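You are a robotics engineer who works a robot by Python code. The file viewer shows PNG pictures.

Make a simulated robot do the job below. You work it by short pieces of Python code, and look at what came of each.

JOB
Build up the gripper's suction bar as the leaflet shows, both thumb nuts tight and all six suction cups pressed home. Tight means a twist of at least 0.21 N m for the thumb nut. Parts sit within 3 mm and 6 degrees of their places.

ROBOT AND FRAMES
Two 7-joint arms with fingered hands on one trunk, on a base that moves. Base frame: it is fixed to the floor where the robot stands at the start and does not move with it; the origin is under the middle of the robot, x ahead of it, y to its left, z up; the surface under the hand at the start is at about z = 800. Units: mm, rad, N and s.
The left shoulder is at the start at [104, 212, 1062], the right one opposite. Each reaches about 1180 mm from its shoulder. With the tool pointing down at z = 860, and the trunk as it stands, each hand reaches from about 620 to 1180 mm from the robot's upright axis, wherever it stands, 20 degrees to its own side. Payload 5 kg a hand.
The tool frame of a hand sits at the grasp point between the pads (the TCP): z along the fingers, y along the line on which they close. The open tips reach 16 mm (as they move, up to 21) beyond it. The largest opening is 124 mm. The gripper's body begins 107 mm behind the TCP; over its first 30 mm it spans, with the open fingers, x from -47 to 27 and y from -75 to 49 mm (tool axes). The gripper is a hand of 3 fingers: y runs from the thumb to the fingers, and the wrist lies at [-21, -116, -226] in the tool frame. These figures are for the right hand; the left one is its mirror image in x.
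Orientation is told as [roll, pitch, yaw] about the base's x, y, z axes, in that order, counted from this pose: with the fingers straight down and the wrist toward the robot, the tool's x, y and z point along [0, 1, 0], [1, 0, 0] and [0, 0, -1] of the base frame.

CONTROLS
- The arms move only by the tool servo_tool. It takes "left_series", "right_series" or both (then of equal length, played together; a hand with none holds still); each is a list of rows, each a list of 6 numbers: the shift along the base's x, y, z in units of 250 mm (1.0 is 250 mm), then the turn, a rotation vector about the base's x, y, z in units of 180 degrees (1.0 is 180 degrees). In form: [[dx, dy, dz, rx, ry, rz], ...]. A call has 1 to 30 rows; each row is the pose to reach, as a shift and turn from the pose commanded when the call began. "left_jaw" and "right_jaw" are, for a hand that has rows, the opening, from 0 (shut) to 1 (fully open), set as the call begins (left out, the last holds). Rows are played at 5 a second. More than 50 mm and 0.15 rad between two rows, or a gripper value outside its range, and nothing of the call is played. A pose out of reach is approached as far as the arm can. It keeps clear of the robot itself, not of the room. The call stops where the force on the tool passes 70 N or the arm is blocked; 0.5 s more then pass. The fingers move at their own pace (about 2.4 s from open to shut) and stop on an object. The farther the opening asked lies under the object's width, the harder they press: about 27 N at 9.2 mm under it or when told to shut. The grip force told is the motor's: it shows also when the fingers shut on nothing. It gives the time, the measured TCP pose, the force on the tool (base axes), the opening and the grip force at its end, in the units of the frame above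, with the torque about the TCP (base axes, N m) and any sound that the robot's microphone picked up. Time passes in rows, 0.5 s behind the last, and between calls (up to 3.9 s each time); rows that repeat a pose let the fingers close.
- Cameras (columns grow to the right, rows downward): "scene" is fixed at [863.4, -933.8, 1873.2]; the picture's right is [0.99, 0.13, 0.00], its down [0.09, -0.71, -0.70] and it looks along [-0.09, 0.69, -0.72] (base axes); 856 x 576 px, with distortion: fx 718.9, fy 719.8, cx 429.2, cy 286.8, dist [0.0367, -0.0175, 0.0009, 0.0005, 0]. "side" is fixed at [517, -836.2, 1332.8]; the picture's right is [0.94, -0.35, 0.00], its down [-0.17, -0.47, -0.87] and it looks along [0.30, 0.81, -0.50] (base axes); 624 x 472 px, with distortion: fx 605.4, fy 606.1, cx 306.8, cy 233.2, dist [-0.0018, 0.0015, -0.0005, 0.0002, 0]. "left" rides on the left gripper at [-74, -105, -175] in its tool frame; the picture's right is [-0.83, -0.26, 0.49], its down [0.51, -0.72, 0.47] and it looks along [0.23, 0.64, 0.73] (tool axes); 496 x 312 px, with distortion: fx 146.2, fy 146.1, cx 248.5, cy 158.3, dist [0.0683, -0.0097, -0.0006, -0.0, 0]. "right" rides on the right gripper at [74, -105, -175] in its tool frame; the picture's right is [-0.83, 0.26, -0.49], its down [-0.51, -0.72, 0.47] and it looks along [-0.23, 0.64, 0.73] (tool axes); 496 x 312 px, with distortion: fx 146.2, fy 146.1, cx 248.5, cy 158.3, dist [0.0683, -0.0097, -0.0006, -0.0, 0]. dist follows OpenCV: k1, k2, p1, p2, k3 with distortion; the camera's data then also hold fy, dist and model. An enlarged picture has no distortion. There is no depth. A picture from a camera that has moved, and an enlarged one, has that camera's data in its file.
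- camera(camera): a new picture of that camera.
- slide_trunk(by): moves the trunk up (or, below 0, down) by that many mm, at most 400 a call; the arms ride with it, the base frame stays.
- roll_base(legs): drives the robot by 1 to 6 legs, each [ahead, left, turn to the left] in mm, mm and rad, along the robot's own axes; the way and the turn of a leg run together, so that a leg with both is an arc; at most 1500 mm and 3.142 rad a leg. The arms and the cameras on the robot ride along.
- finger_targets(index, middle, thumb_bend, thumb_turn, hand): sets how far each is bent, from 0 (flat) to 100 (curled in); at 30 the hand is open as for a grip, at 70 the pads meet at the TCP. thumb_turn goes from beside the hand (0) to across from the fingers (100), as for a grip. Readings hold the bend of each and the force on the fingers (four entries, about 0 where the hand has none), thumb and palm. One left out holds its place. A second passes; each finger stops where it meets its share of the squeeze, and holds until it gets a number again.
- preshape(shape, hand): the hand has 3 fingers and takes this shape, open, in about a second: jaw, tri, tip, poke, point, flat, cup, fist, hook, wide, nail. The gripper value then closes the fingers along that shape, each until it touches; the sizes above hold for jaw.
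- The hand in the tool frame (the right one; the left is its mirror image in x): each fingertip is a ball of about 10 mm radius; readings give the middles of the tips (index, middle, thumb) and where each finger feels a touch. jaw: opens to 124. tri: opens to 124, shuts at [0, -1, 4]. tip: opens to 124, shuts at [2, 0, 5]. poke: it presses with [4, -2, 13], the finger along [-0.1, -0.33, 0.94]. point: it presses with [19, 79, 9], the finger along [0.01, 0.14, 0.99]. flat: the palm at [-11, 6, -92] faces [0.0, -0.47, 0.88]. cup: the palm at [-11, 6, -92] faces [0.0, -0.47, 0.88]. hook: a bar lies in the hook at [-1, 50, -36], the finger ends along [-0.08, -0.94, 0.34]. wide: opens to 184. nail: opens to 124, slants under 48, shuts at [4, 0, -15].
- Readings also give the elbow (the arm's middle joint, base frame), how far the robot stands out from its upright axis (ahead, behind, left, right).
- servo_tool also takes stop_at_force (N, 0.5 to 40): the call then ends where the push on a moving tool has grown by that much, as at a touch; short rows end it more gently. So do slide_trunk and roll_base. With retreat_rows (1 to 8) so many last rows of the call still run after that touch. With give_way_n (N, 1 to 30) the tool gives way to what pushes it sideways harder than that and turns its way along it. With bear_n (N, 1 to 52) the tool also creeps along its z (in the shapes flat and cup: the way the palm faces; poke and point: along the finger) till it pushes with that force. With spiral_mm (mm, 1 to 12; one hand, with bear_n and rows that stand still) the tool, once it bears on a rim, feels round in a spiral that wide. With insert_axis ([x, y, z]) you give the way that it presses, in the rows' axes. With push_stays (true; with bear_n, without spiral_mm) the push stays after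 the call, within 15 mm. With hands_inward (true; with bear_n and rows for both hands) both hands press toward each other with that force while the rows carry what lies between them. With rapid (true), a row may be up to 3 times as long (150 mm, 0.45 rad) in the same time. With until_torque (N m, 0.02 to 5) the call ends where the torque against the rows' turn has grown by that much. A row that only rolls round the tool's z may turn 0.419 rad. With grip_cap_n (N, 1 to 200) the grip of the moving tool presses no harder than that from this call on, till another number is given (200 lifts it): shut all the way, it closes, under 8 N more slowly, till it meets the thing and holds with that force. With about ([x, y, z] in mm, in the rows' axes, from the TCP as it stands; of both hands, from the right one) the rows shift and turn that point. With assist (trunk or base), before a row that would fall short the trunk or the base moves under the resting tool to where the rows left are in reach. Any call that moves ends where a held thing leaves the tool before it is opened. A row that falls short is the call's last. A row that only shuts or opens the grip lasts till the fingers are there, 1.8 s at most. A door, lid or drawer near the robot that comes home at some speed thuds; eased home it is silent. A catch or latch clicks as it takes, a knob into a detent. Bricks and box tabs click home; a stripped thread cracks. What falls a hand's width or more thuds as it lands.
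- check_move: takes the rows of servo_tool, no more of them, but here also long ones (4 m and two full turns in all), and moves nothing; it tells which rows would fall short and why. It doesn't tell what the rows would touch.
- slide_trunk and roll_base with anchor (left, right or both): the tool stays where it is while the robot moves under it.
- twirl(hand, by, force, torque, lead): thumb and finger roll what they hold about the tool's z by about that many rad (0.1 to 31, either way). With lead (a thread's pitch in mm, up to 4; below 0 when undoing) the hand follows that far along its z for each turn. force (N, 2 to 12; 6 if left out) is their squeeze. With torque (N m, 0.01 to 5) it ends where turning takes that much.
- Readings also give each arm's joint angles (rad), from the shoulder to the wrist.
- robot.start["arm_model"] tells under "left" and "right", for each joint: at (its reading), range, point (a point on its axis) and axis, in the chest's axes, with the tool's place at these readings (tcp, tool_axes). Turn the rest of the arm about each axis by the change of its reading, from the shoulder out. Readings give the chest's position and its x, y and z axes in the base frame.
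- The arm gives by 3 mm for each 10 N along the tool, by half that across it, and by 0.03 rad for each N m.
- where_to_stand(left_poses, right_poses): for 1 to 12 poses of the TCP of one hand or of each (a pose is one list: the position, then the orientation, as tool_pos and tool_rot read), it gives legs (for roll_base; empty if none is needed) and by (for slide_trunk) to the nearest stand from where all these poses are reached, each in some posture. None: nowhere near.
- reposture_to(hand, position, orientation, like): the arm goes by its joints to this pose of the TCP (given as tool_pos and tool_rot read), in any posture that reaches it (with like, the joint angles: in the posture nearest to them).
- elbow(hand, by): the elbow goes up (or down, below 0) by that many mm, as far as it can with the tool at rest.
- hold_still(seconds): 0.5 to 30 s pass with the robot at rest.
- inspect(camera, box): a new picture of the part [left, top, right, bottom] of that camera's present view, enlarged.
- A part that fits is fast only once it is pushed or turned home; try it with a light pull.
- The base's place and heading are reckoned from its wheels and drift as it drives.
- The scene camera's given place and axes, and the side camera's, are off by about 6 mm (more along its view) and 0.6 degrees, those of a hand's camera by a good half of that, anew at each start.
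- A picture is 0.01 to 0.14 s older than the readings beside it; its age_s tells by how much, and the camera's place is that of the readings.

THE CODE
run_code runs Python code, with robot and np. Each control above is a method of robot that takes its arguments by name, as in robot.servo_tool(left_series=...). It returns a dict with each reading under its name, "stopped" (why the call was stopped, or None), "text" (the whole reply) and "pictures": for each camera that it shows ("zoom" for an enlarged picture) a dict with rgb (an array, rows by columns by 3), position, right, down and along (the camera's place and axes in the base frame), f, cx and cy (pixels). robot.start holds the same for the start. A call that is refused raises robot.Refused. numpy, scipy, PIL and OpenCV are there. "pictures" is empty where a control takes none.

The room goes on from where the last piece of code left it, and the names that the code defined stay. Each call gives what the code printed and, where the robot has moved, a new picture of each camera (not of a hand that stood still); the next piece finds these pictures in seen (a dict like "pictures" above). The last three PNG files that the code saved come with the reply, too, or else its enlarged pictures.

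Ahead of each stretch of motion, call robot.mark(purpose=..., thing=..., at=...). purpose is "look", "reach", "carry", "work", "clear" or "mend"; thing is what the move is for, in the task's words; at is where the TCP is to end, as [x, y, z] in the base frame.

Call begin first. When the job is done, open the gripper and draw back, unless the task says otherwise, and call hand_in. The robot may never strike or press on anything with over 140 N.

Request:
begin()

```text
The code runs in /workdir/runs/start0.
time_s: 0.0
left_tool_pos: [651.8, 265.0, 1171.7]
left_tool_rot: [-0.001, 0.001, -0.001]
left_ft_force: [0.7, 0.7, 0.5]
left_wrist_torque: [-0.02, 0.04, 0.01]
left_finger_gap: 123.4
left_gripper_force: 0.0
left_shape: jaw
left_bend: [30.0, 30.0, 30.0, 97.0]
left_finger forces: [0.1, 0.0, 0.1, 0.1, 0.0, 0.0]
left_fingertips: [[-9.1, 71.1, 4.1], [16.8, 70.9, 5.2], [0.0, -71.9, 2.2]]
left_joint angles: [2.206, 0.909, -0.7, 2.019, 1.33, -2.011, 0.881]
left_elbow: [416.8, 573.0, 1082.1]
right_tool_pos: [681.2, -332.4, 1108.3]
right_tool_rot: [0.001, 0.001, 0.0]
right_ft_force: [0.3, -0.5, -0.4]
right_wrist_torque: [0.01, -0.01, -0.02]
right_finger_gap: 123.6
right_gripper_force: 0.0
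right_shape: jaw
right_bend: [30.0, 30.0, 30.0, 97.0]
right_finger forces: [0.1, 0.1, 0.0, 0.0, 0.0, 0.1]
right_fingertips: [[8.5, 70.6, 4.0], [-16.3, 71.6, 5.1], [-0.3, -72.1, 1.9]]
right_joint angles: [1.976, 1.011, -0.581, 2.012, -1.899, 1.901, -2.419]
right_elbow: [372.1, -606.5, 1025.6]
trunk travel left (down, up): [-250.0, 313.0]
robot x, y, heading: [-1.0, -1.5, 0.002]
stands out: [777.0, 300.0, 671.0, 703.0]
chest position: [88.9, 0.8, 1073.8]
chest axes: [[0.7945, 0.0, -0.6072], [0.0, 1.0, 0.0], [0.6072, 0.0, 0.7945]]
at 0 s; pictures: scene, right, left, side
```

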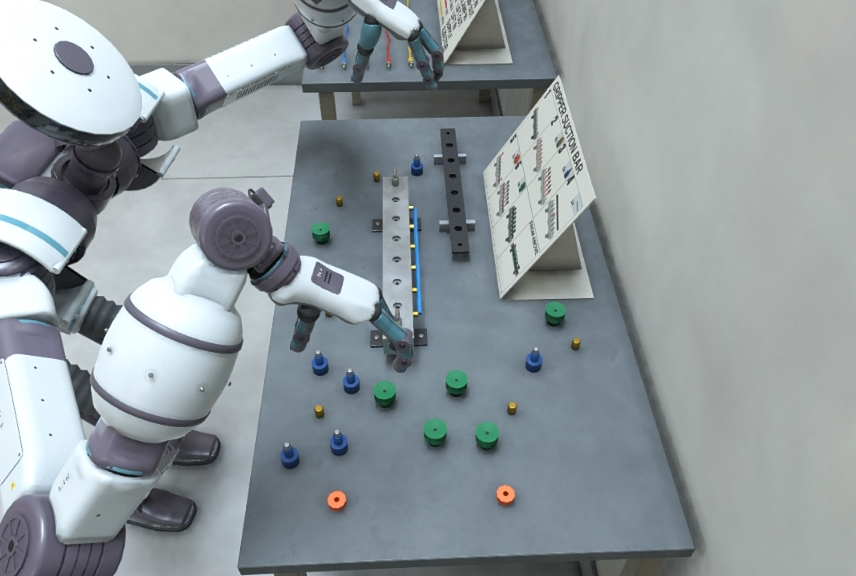

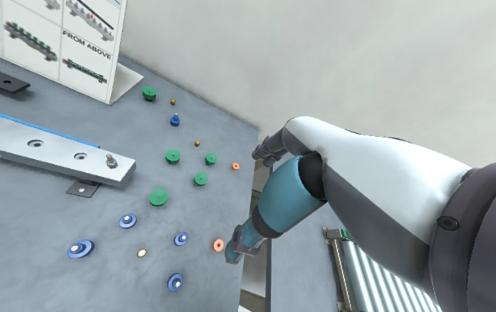

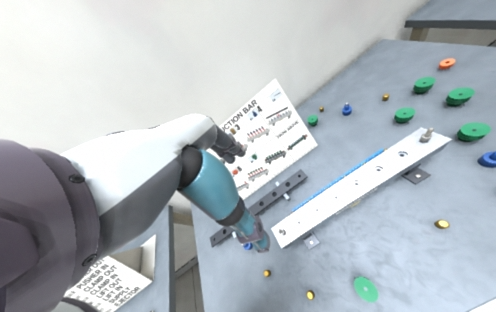

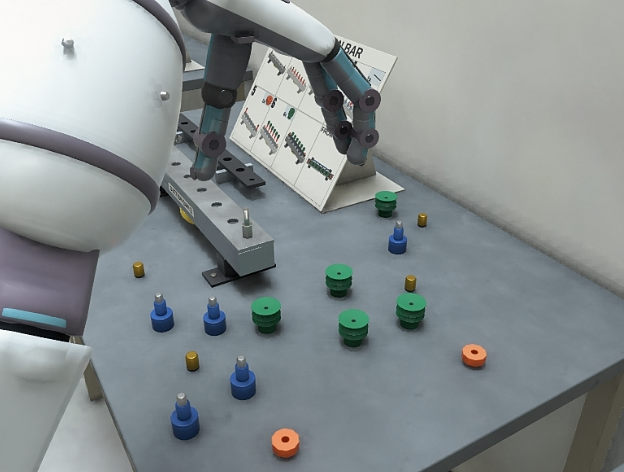

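```python
from PIL import Image
import cv2
def save(p,name): Image.fromarray(p['rgb']).save(name)
r=robot.inspect(camera='scene',box=[470,65,610,310]); save(r['pictures']['zoom'],'a.png'); print(r['text']); print(r['pictures']['zoom']['rgb'].shape)
r=robot.inspect(camera='left',box=[200,70,330,200]); save(r['pictures']['zoom'],'b.png')
r=robot.inspect(camera='side',box=[225,30,405,220]); save(r['pictures']['zoom'],'c.png')
print(robot.start.keys())
print({k:v for k,v in r['pictures']['zoom'].items() if k!='rgb'})
```

```text
2.35 times; it has an f, cx and cy of its own
(575, 856, 3)
dict_keys(['stopped', 'text', 'time_s', 'left_tool_pos', 'left_tool_rot', 'left_ft_force', 'left_wrist_torque', 'left_finger_gap', 'left_gripper_force', 'left_shape', 'left_bend', 'left_finger forces', 'left_fingertips', 'left_joint angles', 'left_elbow', 'right_tool_pos', 'right_tool_rot', 'right_ft_force', 'right_wrist_torque', 'right_finger_gap', 'right_gripper_force', 'right_shape', 'right_bend', 'right_finger forces', 'right_fingertips', 'right_joint angles', 'right_elbow', 'trunk travel left (down, up)', 'robot x, y, heading', 'stands out', 'chest position', 'chest axes', 'pictures', 'arm_model'])
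{'position': array([ 517. , -836.2, 1332.8]), 'right': array([ 0.9376, -0.3478,  0.    ]), 'down': array([-0.1745, -0.4703, -0.8651]), 'along': array([ 0.3009,  0.8111, -0.5016]), 'f': 1503.6, 'cx': 291.5, 'cy': 503.8, 'age_s': 0.043}
at 0 s; pictures: a.png, b.png, c.png
```

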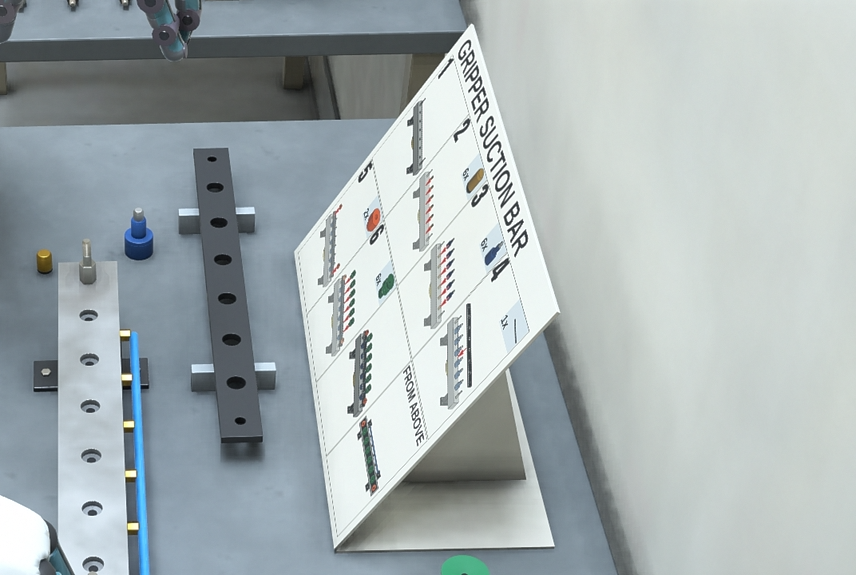

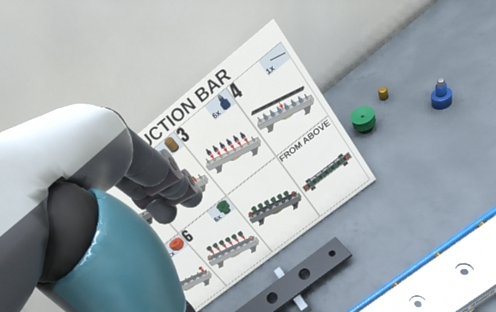

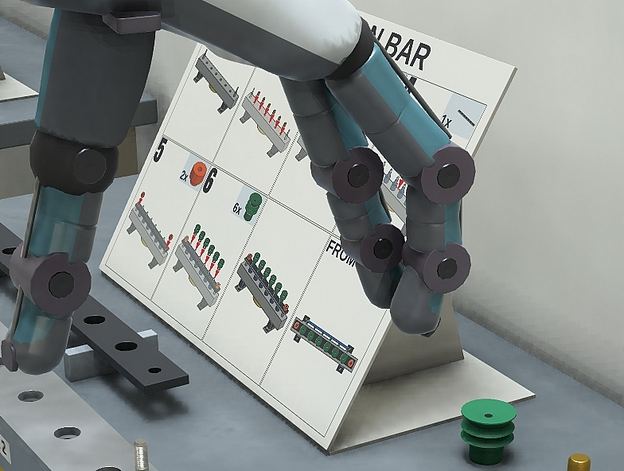

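```python
def ray(p,u,v):
    d=np.array(p['along'])+np.array(p['right'])*(u-p['cx'])/p['f']+np.array(p['down'])*(v-p['cy'])/p['f']
    return np.array(p['position'],float), d/np.linalg.norm(d)
def proj(p,X):
    d=np.asarray(X,float)-np.array(p['position'])
    z=d@np.array(p['along'])
    return np.stack([p['cx']+p['f']*(d@np.array(p['right']))/z, p['cy']+p['f']*(d@np.array(p['down']))/z],-1)
def onz(p,u,v,z):
    o,d=ray(p,u,v); return o+d*(z-o[2])/d[2]
def tri(rays):
    A=np.zeros((3,3));b=np.zeros(3)
    for o,d in rays:
        M=np.eye(3)-np.outer(d,d);A+=M;b+=M@o
    X=np.linalg.solve(A,b)
    return X,[float(np.linalg.norm(np.cross(X-o,d))) for o,d in rays]
def zoom(cam,box): return robot.inspect(camera=cam,box=[int(b) for b in box])['pictures']['zoom']
z0=zoom('scene',[470,65,610,310])
corn=[(472,24),(559,314),(335,550),(295,254)]  # TL,TR,BR,BL
tiles=[zoom('scene',[470,y,614,y+96]) for y in (70,140,210)]
W,H=1400,900
Hm=cv2.getPerspectiveTransform(np.float32([(0,0),(W,0),(W,H),(0,H)]),np.float32(corn))
uu,vv=np.meshgrid(np.arange(W),np.arange(H))
P=np.stack([uu,vv,np.ones_like(uu)],-1)@Hm.T; P=P[...,:2]/P[...,2:]
D=np.array(z0['along'])+np.array(z0['right'])*((P[...,0:1]-z0['cx'])/z0['f'])+np.array(z0['down'])*((P[...,1:2]-z0['cy'])/z0['f'])
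X=np.array(z0['position'])+D*1000
out=np.zeros((H,W,3),np.uint8)
for t in tiles:
    q=proj(t,X).astype(np.float32)
    im=cv2.remap(t['rgb'],q[...,0],q[...,1],cv2.INTER_CUBIC)
    m=(q[...,0]>1)&(q[...,0]<t['rgb'].shape[1]-2)&(q[...,1]>1)&(q[...,1]<t['rgb'].shape[0]-2)
    out[m]=im[m]
Image.fromarray(out).save('a.png')
save(zoom('side',[230,40,340,130]),'b.png')
save(zoom('side',[235,95,345,190]),'c.png')
```

```text
at 0 s; pictures: a.png, b.png, c.png
```

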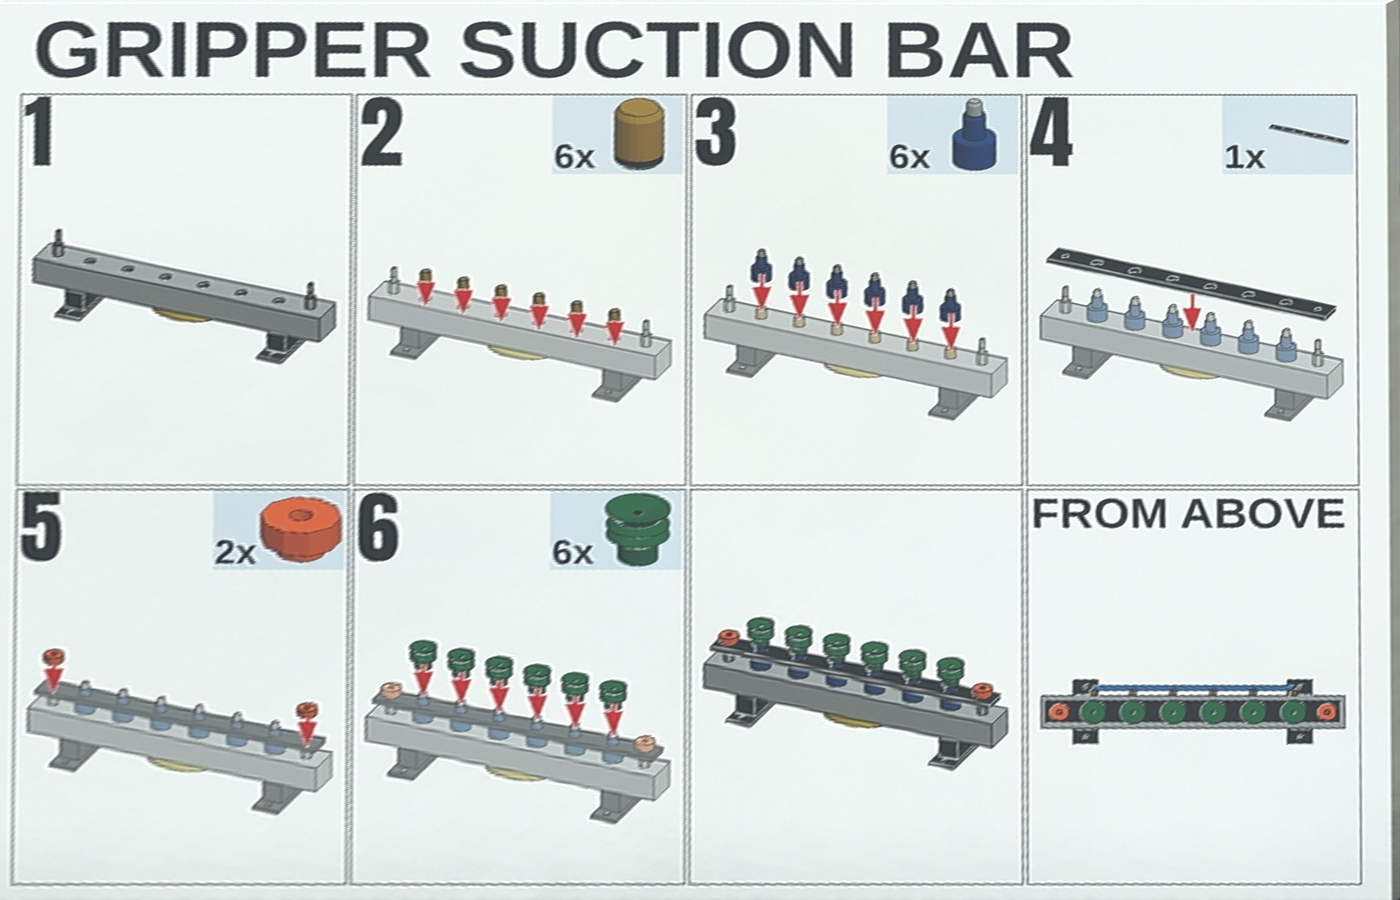

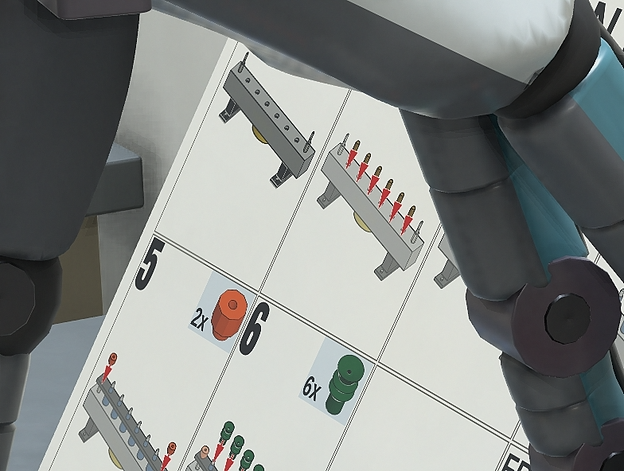

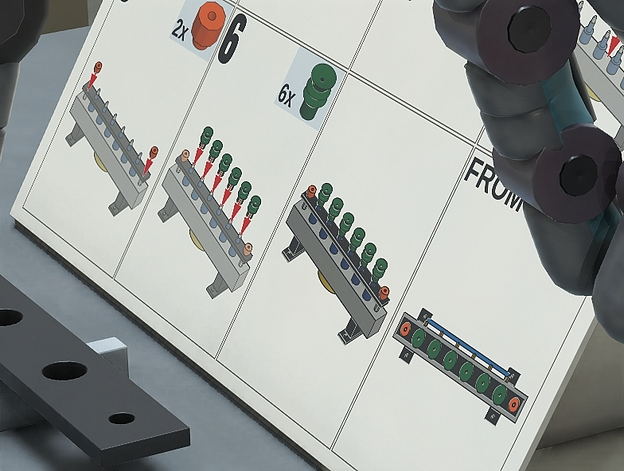

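```python
save(zoom('side',[110,240,310,400]),'a.png')
save(zoom('side',[160,150,300,290]),'b.png')
save(zoom('side',[300,180,500,380]),'c.png')
```

```text
at 0 s; pictures: a.png, b.png, c.png
```

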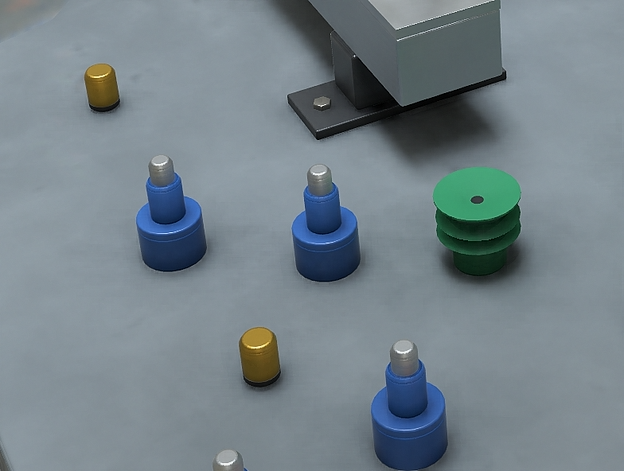

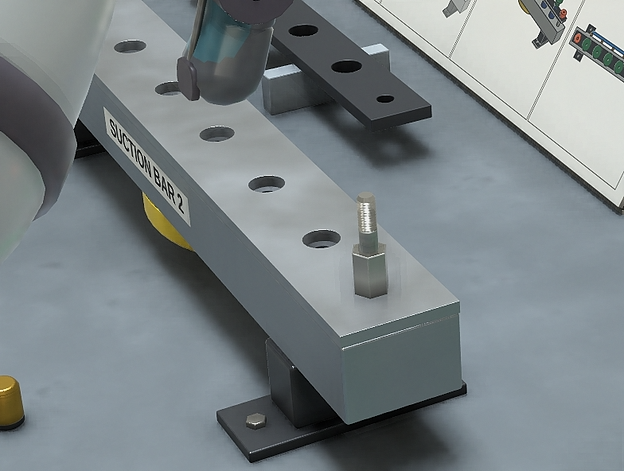

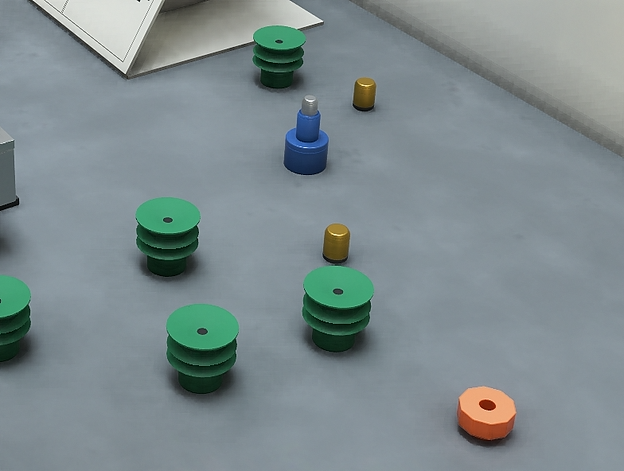

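```python
save(zoom('scene',[290,120,500,260]),'a.png')
save(zoom('scene',[280,240,490,380]),'b.png')
save(zoom('scene',[260,330,560,530]),'c.png')
```

```text
at 0 s; pictures: a.png, b.png, c.png
```

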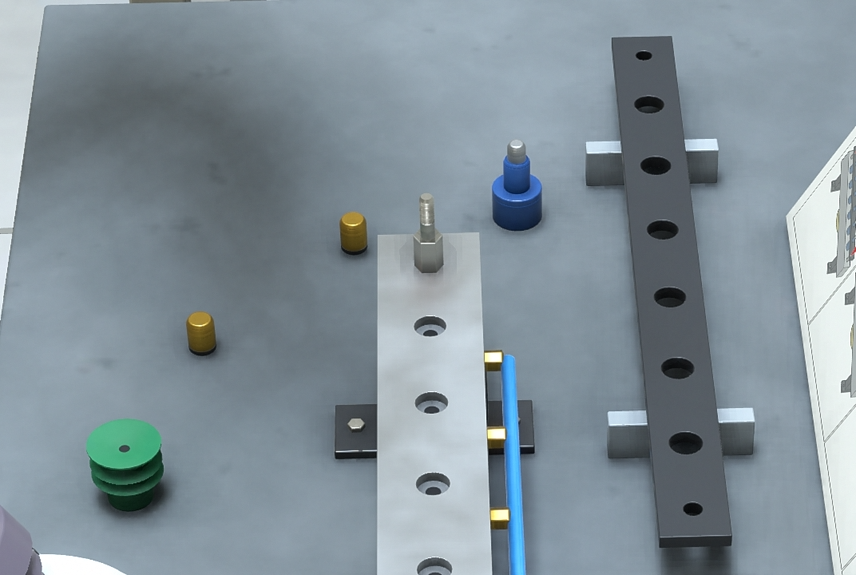

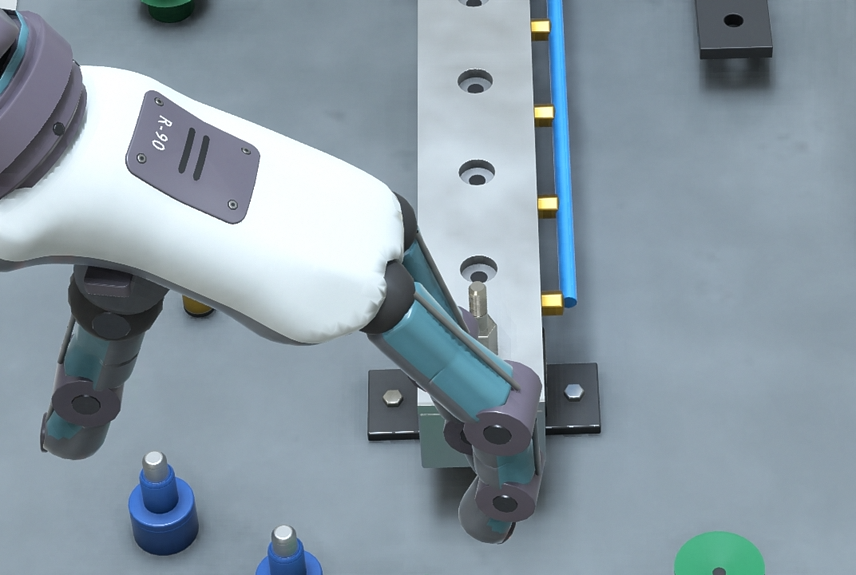

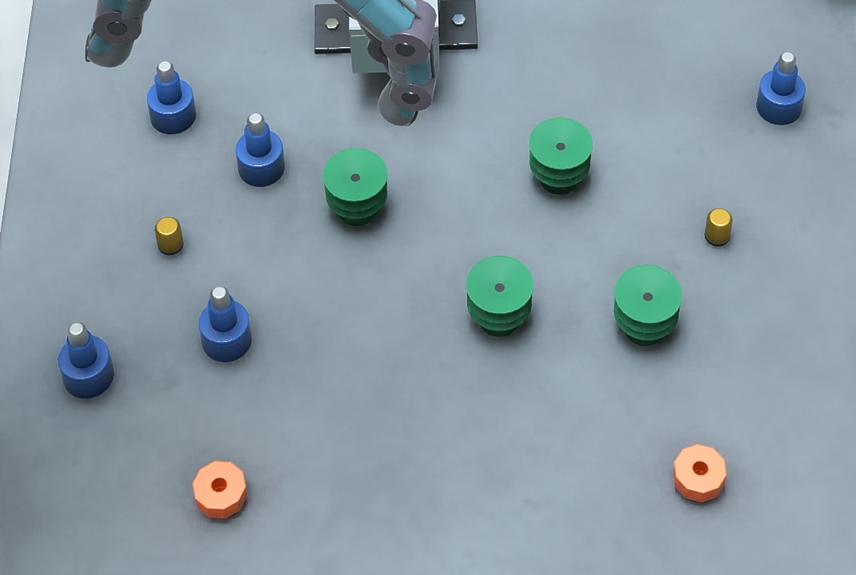

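```python
S=robot.start['pictures']
for k,p in S.items(): print(k,{a:b for a,b in p.items() if a!='rgb'})
def K(p): return np.array([[p['f'],0,p['cx']],[0,p.get('fy',p['f']),p['cy']],[0,0,1.]])
def Rc(p): return np.array([p['right'],p['down'],p['along']],float)
def rayd(p,u,v):
    if 'dist' in p:
        n=cv2.undistortPoints(np.array([[[u,v]]],float),K(p),np.array(p['dist'],float))[0,0]
    else: n=[(u-p['cx'])/p['f'],(v-p['cy'])/p['f']]
    d=Rc(p).T@np.array([n[0],n[1],1]); return np.array(p['position'],float),d/np.linalg.norm(d)
def projd(p,X):
    c=(np.atleast_2d(X)-np.array(p['position']))@Rc(p).T
    q,_=cv2.projectPoints(c.astype(float),np.zeros(3),np.zeros(3),K(p),np.array(p.get('dist',[0]*5),float))
    return q[:,0].squeeze()
pairs={'g1':((385,389),(266,306)),'g2':((456,378),(338,273)),'g3':((435,428),(353,319)),'g4':((487,431),(411,302)),'g5':((555,309),(386,197)),
'n1':((337,499),(285,439)),'n2':((506,493),(474,351)),
'b1':((318,353),(159,295)),'b2':((349,370),(212,299)),'b3':((337,431),(241,359)),'b4':((287,444),(181,396)),'b5':((535,349),(399,222)),
'f3':((319,407),(192,354)),'f4':((512,404),(411,277)),'f5':((576,340),(422,215))}
for k,(a,b) in pairs.items():
    X,e=tri([rayd(S['scene'],*a),rayd(S['side'],*b)]); print(k,X.round(1),np.round(e,1))
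print(robot.start['arm_model'])
```

```text
scene {'position': array([ 863.4, -933.8, 1873.2]), 'right': array([0.992 , 0.1266, 0.    ]), 'down': array([ 0.0907, -0.7105, -0.6978]), 'along': array([-0.0884,  0.6922, -0.7163]), 'f': 718.9, 'cx': 429.2, 'cy': 286.8, 'fy': 719.8, 'dist': array([ 0.0367, -0.0175,  0.0009,  0.0005,  0.    ]), 'model': 'radial', 'age_s': 0.076}
right {'position': array([ 574.7, -259.2, 1283.8]), 'right': array([ 0.2614, -0.8308,  0.4913]), 'down': array([-0.7221, -0.5061, -0.4716]), 'along': array([ 0.6405, -0.2314, -0.7323]), 'f': 146.2, 'cx': 248.5, 'cy': 158.3, 'fy': 146.1, 'dist': array([ 0.0683, -0.0097, -0.0006, -0.    ,  0.    ]), 'model': 'radial', 'age_s': 0.026}
left {'position': array([ 545.6,  191.6, 1346.7]), 'right': array([-0.2624, -0.8302, -0.4918]), 'down': array([-0.7207,  0.5076, -0.4722]), 'along': array([ 0.6417,  0.2306, -0.7315]), 'f': 146.2, 'cx': 248.5, 'cy': 158.3, 'fy': 146.1, 'dist': array([ 0.0683, -0.0097, -0.0006, -0.    ,  0.    ]), 'model': 'radial', 'age_s': 0.022}
side {'position': array([ 517. , -836.2, 1332.8]), 'right': array([ 0.9376, -0.3478,  0.    ]), 'down': array([-0.1745, -0.4703, -0.8651]), 'along': array([ 0.3009,  0.8111, -0.5016]), 'f': 605.4, 'cx': 306.8, 'cy': 233.2, 'fy': 606.1, 'dist': array([-0.0018,  0.0015, -0.0005,  0.0002,  0.    ]), 'model': 'radial', 'age_s': 0.043}
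g1 [ 692.6 -195.9  837.9] [3.5 3.5]
g2 [ 814.3 -157.8  839.5] [3.8 3.8]
g3 [ 789.6 -267.2  841.9] [3.4 3.4]
g4 [ 876.3 -264.1  844.9] [3.5 3.5]
g5 [987.1  28.2 845.1] [2.7 2.7]
n1 [ 649.9 -402.3  818.2] [4. 4.]
n2 [ 913.7 -362.1  827.3] [2.9 2.9]
b1 [ 559.7 -139.7  850.4] [2.4 2.4]
b2 [ 624.4 -172.1  850.5] [3.6 3.6]
b3 [ 630.4 -298.8  849.7] [4. 4.]
b4 [ 553.9 -330.9  846.7] [3.7 3.7]
b5 [949.4 -90.8 862.7] [2.1 2.1]
f3 [ 581.8 -235.9  820. ] [3.9 3.9]
f4 [ 915.7 -195.2  832. ] [3.3 3.3]
f5 [1027.9  -32.7  831.2] [2.1 2.1]
{'left': {'at': [2.20557, 0.90879, -0.6997, 2.01865, 1.33012, -2.0101, 0.88139], 'range': [[-1.15192, 2.96706], [-0.40143, 2.56563], [-2.56563, 2.56563], [0.03491, 2.51327], [-2.86234, 2.86234], [-2.00713, 2.00713], [-3.00197, 3.00197]], 'point': [[20.0, 127.9, 0.0], [20.0, 211.7, 0.0], [91.0, 324.9, 52.3], [255.2, 574.8, 207.3], [234.5, 495.5, 327.9], [158.1, 285.8, 528.8], [211.0, 285.8, 514.0]], 'axis': [[0.0, -1.0, 0.0], [-0.5931, 0.0, 0.8052], [-0.495, -0.7887, -0.3646], [0.8678, -0.4703, -0.1607], [0.2546, 0.6984, -0.6689], [-0.2076, -0.6361, -0.7432], [-0.9631, -0.0001, 0.2691]], 'slides': [False, False, False, False, False, False, False], 'tcp': [387.0, 264.5, 419.9], 'tool_axes': [[-0.0001, 1.0, 0.0], [0.7945, 0.0001, 0.6072], [0.6072, 0.0, -0.7945]]}, 'right': {'at': [1.97641, 1.0102, -0.58067, 2.01271, -1.89944, 1.90066, -2.41885], 'range': [[-1.15192, 2.96706], [-0.40143, 2.56563], [-2.56563, 2.56563], [0.03491, 2.51327], [-2.86234, 2.86234], [-2.00713, 2.00713], [-3.00197, 3.00197]], 'point': [[20.0, -128.0, 0.0], [20.0, -211.7, 0.0], [90.1, -333.3, 30.1], [257.2, -606.4, 134.5], [257.4, -541.0, 264.8], [221.0, -353.1, 496.2], [274.0, -353.1, 481.4]], 'axis': [[0.0, -1.0, 0.0], [0.3946, 0.0, -0.9189], [0.4886, -0.8469, 0.2098], [-0.8671,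 -0.4446, 0.2247], [-0.1213, 0.6259, 0.7705], [-0.1773, 0.75, -0.6372], [0.9633, -0.0004, -0.2686]], 'slides': [False, False, False, False, False, False, False], 'tcp': [450.0, -331.8, 387.5], 'tool_axes': [[0.0004, 1.0, -0.0001], [0.7942, -0.0003, 0.6077], [0.6077, -0.0003, -0.7942]]}}
at 0 s; pictures: none, as the robot has not moved
```

```python
from PIL import ImageDraw
SZ={'scene':(856,576),'side':(624,472),'left':(496,312),'right':(496,312)}
def zoom_at(cam,u,v,k=6):
    W,H=SZ[cam]; w,h=W/k,H/k
    l=min(max(u-w/2,0),W-w); t=min(max(v-h/2,0),H-h)
    return robot.inspect(camera=cam,box=[round(l),round(t),round(l+w),round(t+h)])['pictures']['zoom']
def mosaic(cam,base,box,k=6):
    # undistorted k-times picture of box (in undistorted px of base)
    l,t,r,b=box; Wo,Ho=int((r-l)*k),int((b-t)*k)
    P=dict(position=base['position'],right=base['right'],down=base['down'],along=base['along'],f=base['f']*k,cx=(base['cx']-l)*k,cy=(base['cy']-t)*k)
    out=np.zeros((Ho,Wo,3),np.uint8); best=np.full((Ho,Wo),-1e9,np.float32)
    W,H=SZ[cam]; w,h=W/k*0.8,H/k*0.8
    nx=int(np.ceil((r-l)/w)); ny=int(np.ceil((b-t)/h))
    for i in range(nx):
        for j in range(ny):
            u=l+(i+.5)*(r-l)/nx; v=t+(j+.5)*(b-t)/ny
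            o,d=ray(base,u,v); q=projd(base,o+d*500)
            z=zoom_at(cam,q[0],q[1],k)
            s=z['f']/P['f']
            mx=((np.arange(Wo)-P['cx'])*s+z['cx']).astype(np.float32); my=((np.arange(Ho)-P['cy'])*s+z['cy']).astype(np.float32)
            MX,MY=np.meshgrid(mx,my); hh,ww=z['rgb'].shape[:2]
            dd=np.minimum(np.minimum(MX,ww-1-MX),np.minimum(MY,hh-1-MY))
            m=(dd>best)&(dd>=0)
            if m.any():
                im=cv2.remap(z['rgb'],MX,MY,cv2.INTER_CUBIC); out[m]=im[m]; best[m]=dd[m]
    P['rgb']=out; return P
import time
t0=time.time()
M={}
M['scene']=mosaic('scene',S['scene'],(260,110,610,530))
M['side']=mosaic('side',S['side'],(110,110,510,470))
M['right']=mosaic('right',S['right'],(10,60,270,300))
M['left']=mosaic('left',S['left'],(200,50,480,310))
print(time.time()-t0)
save(M['right'],'a.png'); save(M['left'],'b.png')
```

```text
238.7584547996521
at 0 s; pictures: a.png, b.png
```

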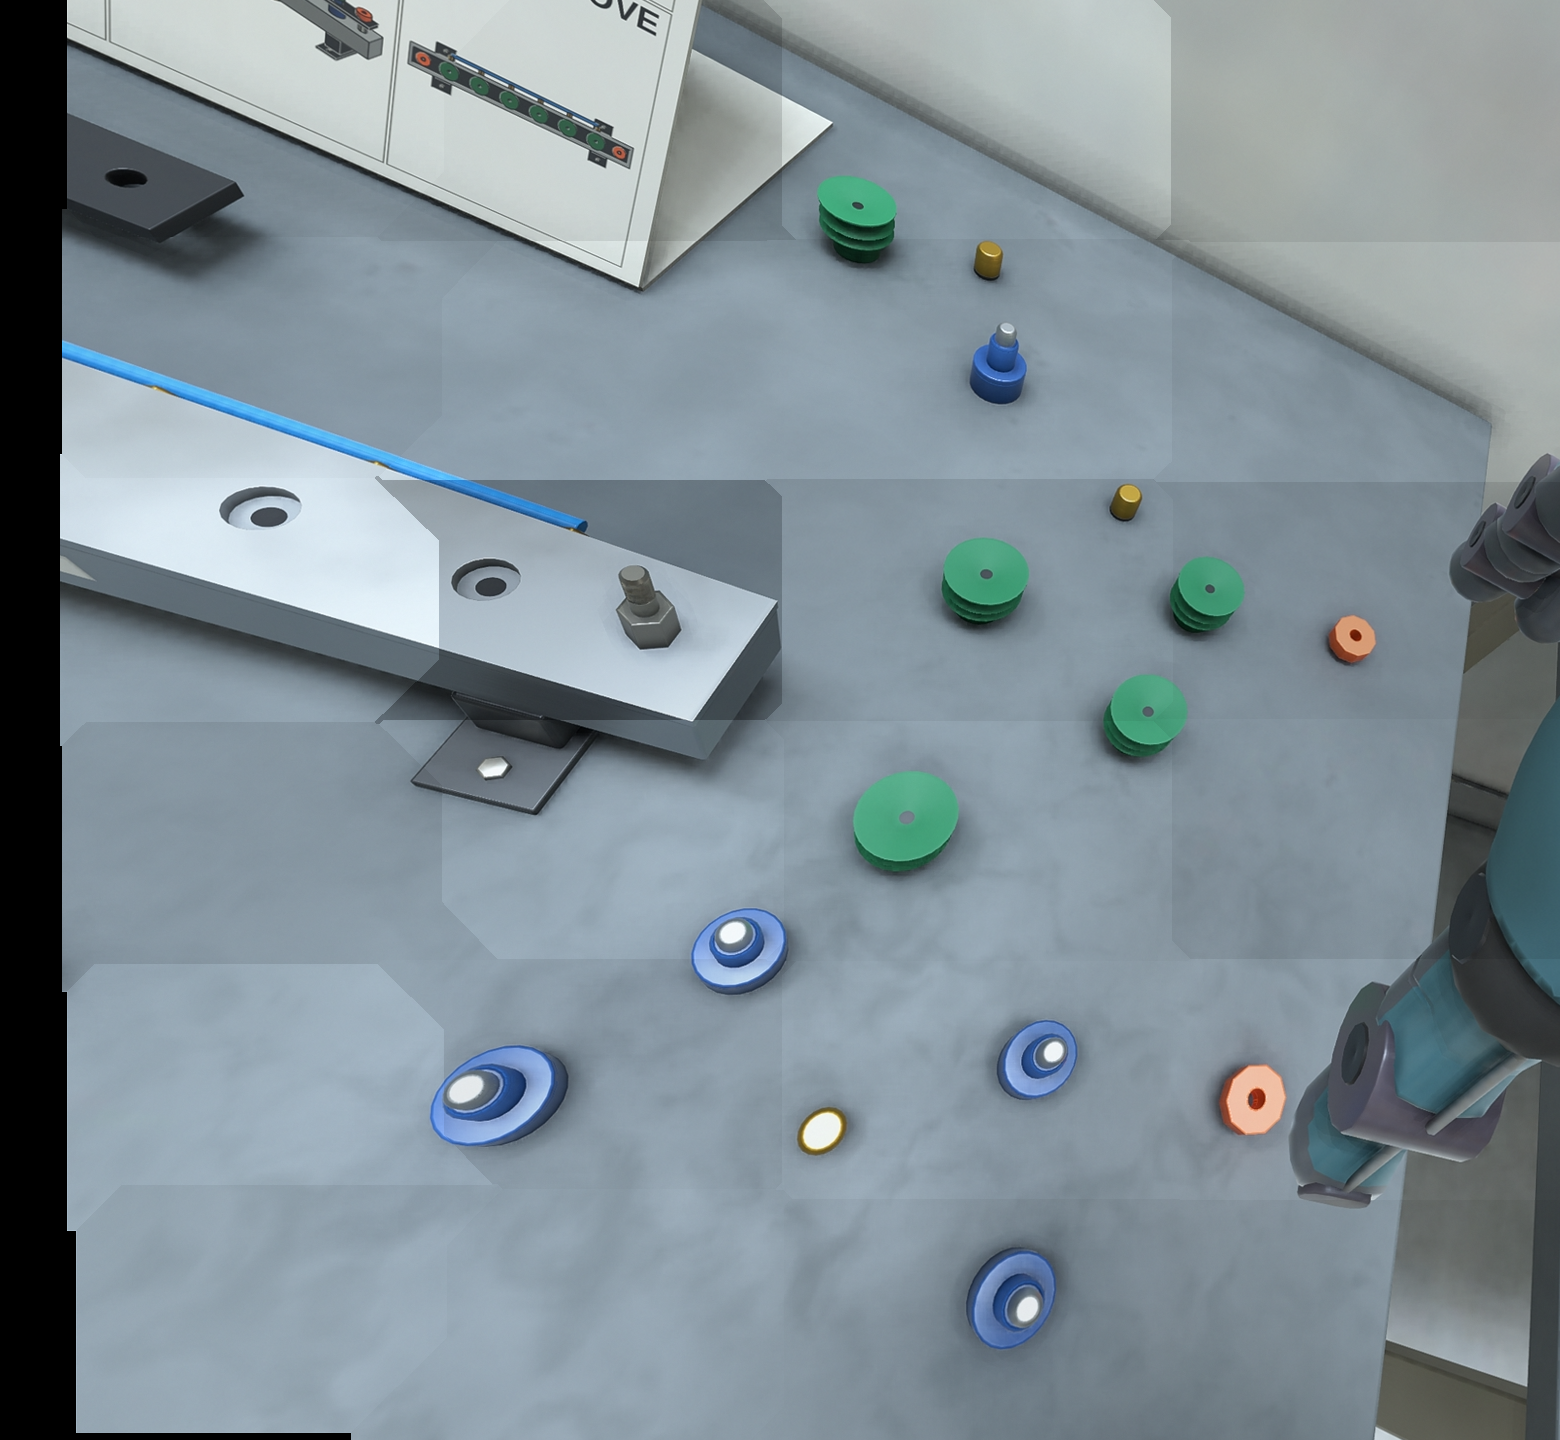

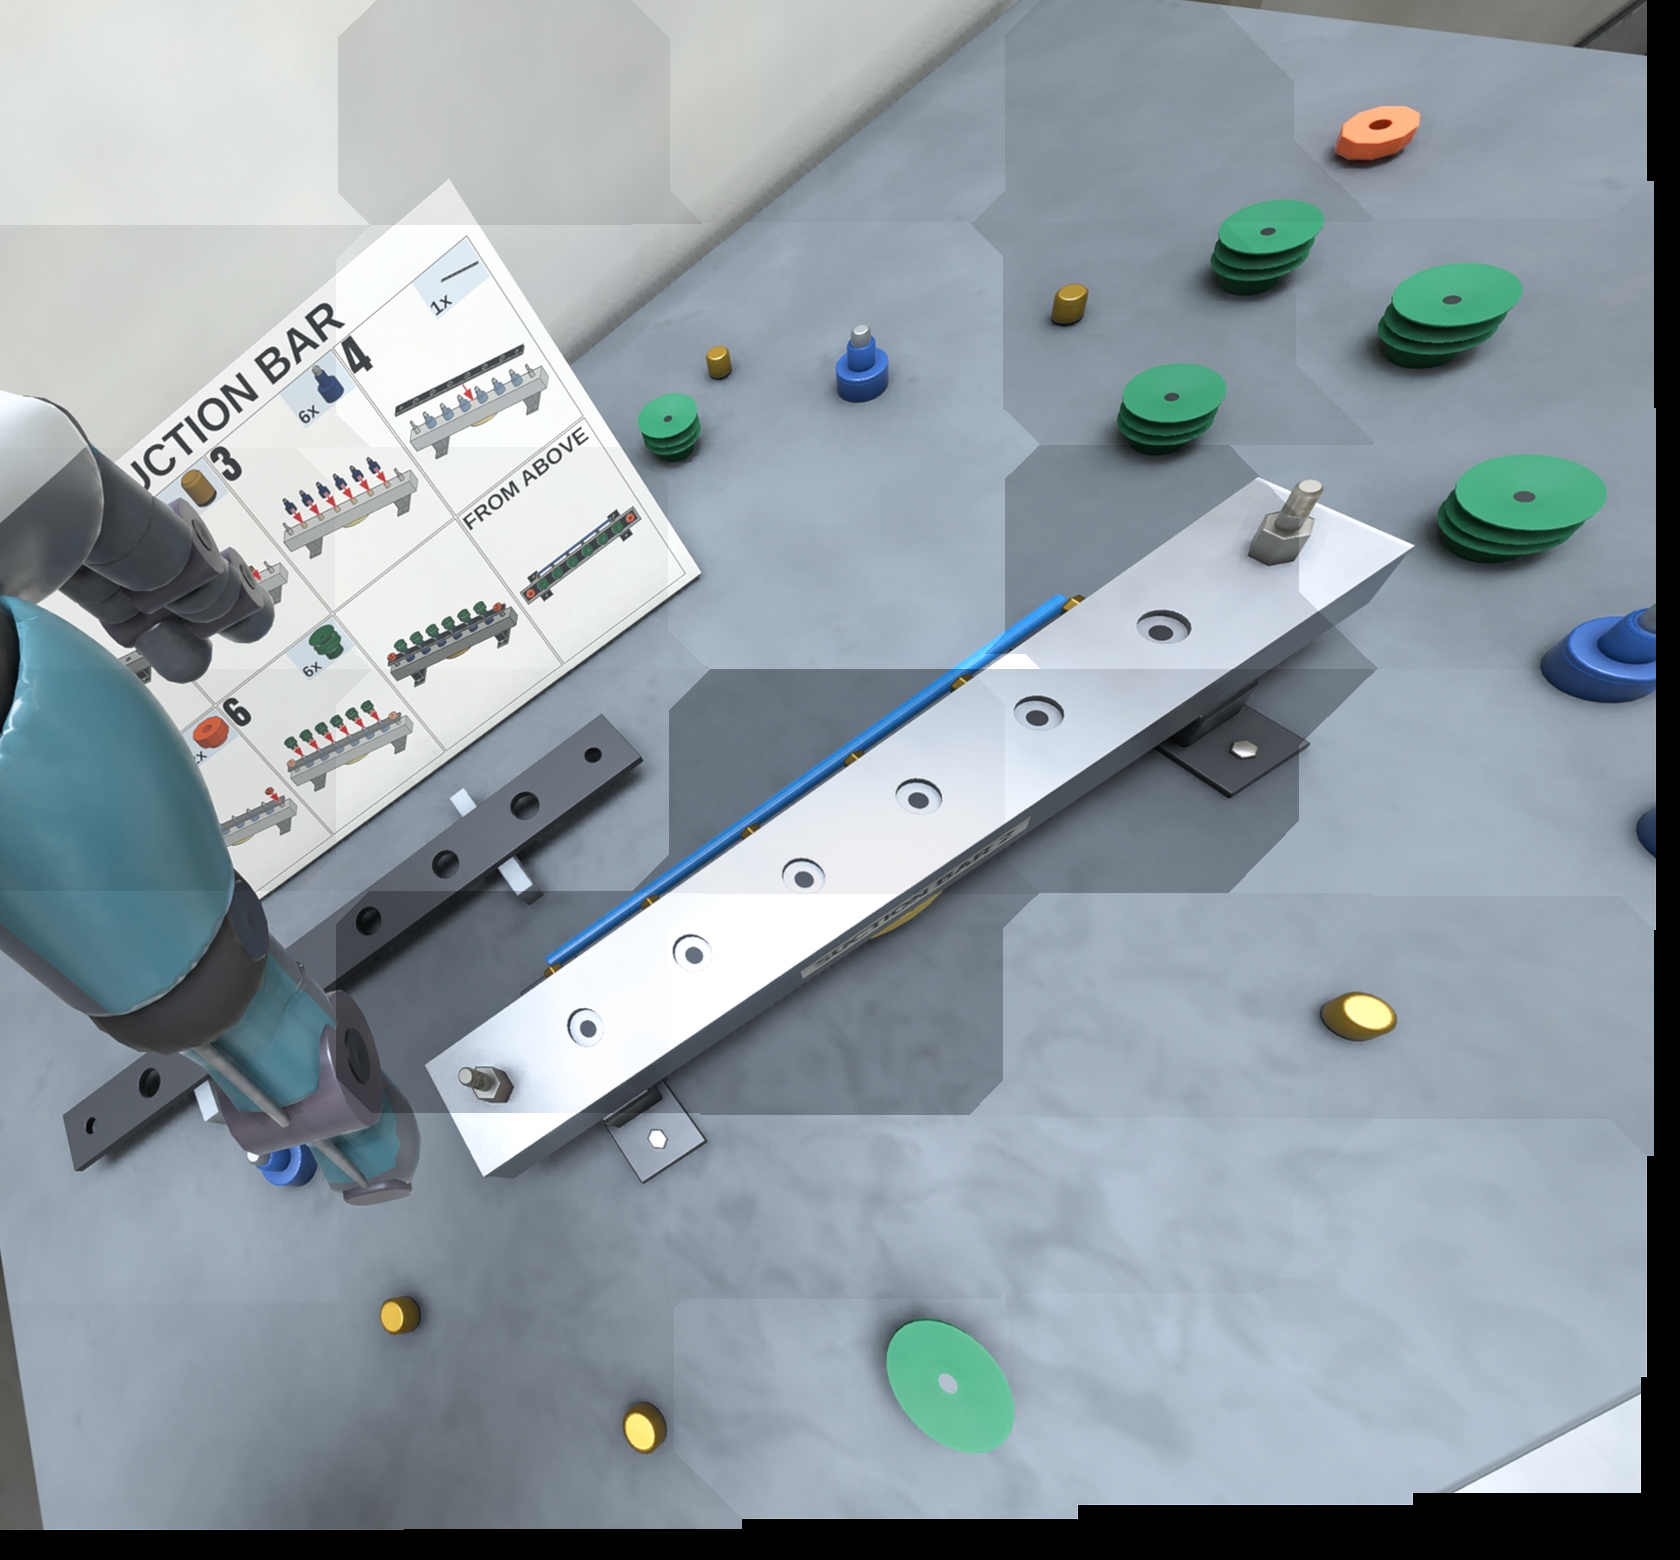

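```python
im=M['scene']['rgb']; print(im.shape, M['side']['rgb'].shape)
Image.fromarray(im[0:1400,200:2100]).save('a.png')
Image.fromarray(im[1200:2520,0:2000]).save('b.png')
Image.fromarray(M['side']['rgb'][0:1200,200:2000]).save('c.png')
```

```text
(2520, 2100, 3) (2160, 2400, 3)
at 0 s; pictures: a.png, b.png, c.png
```

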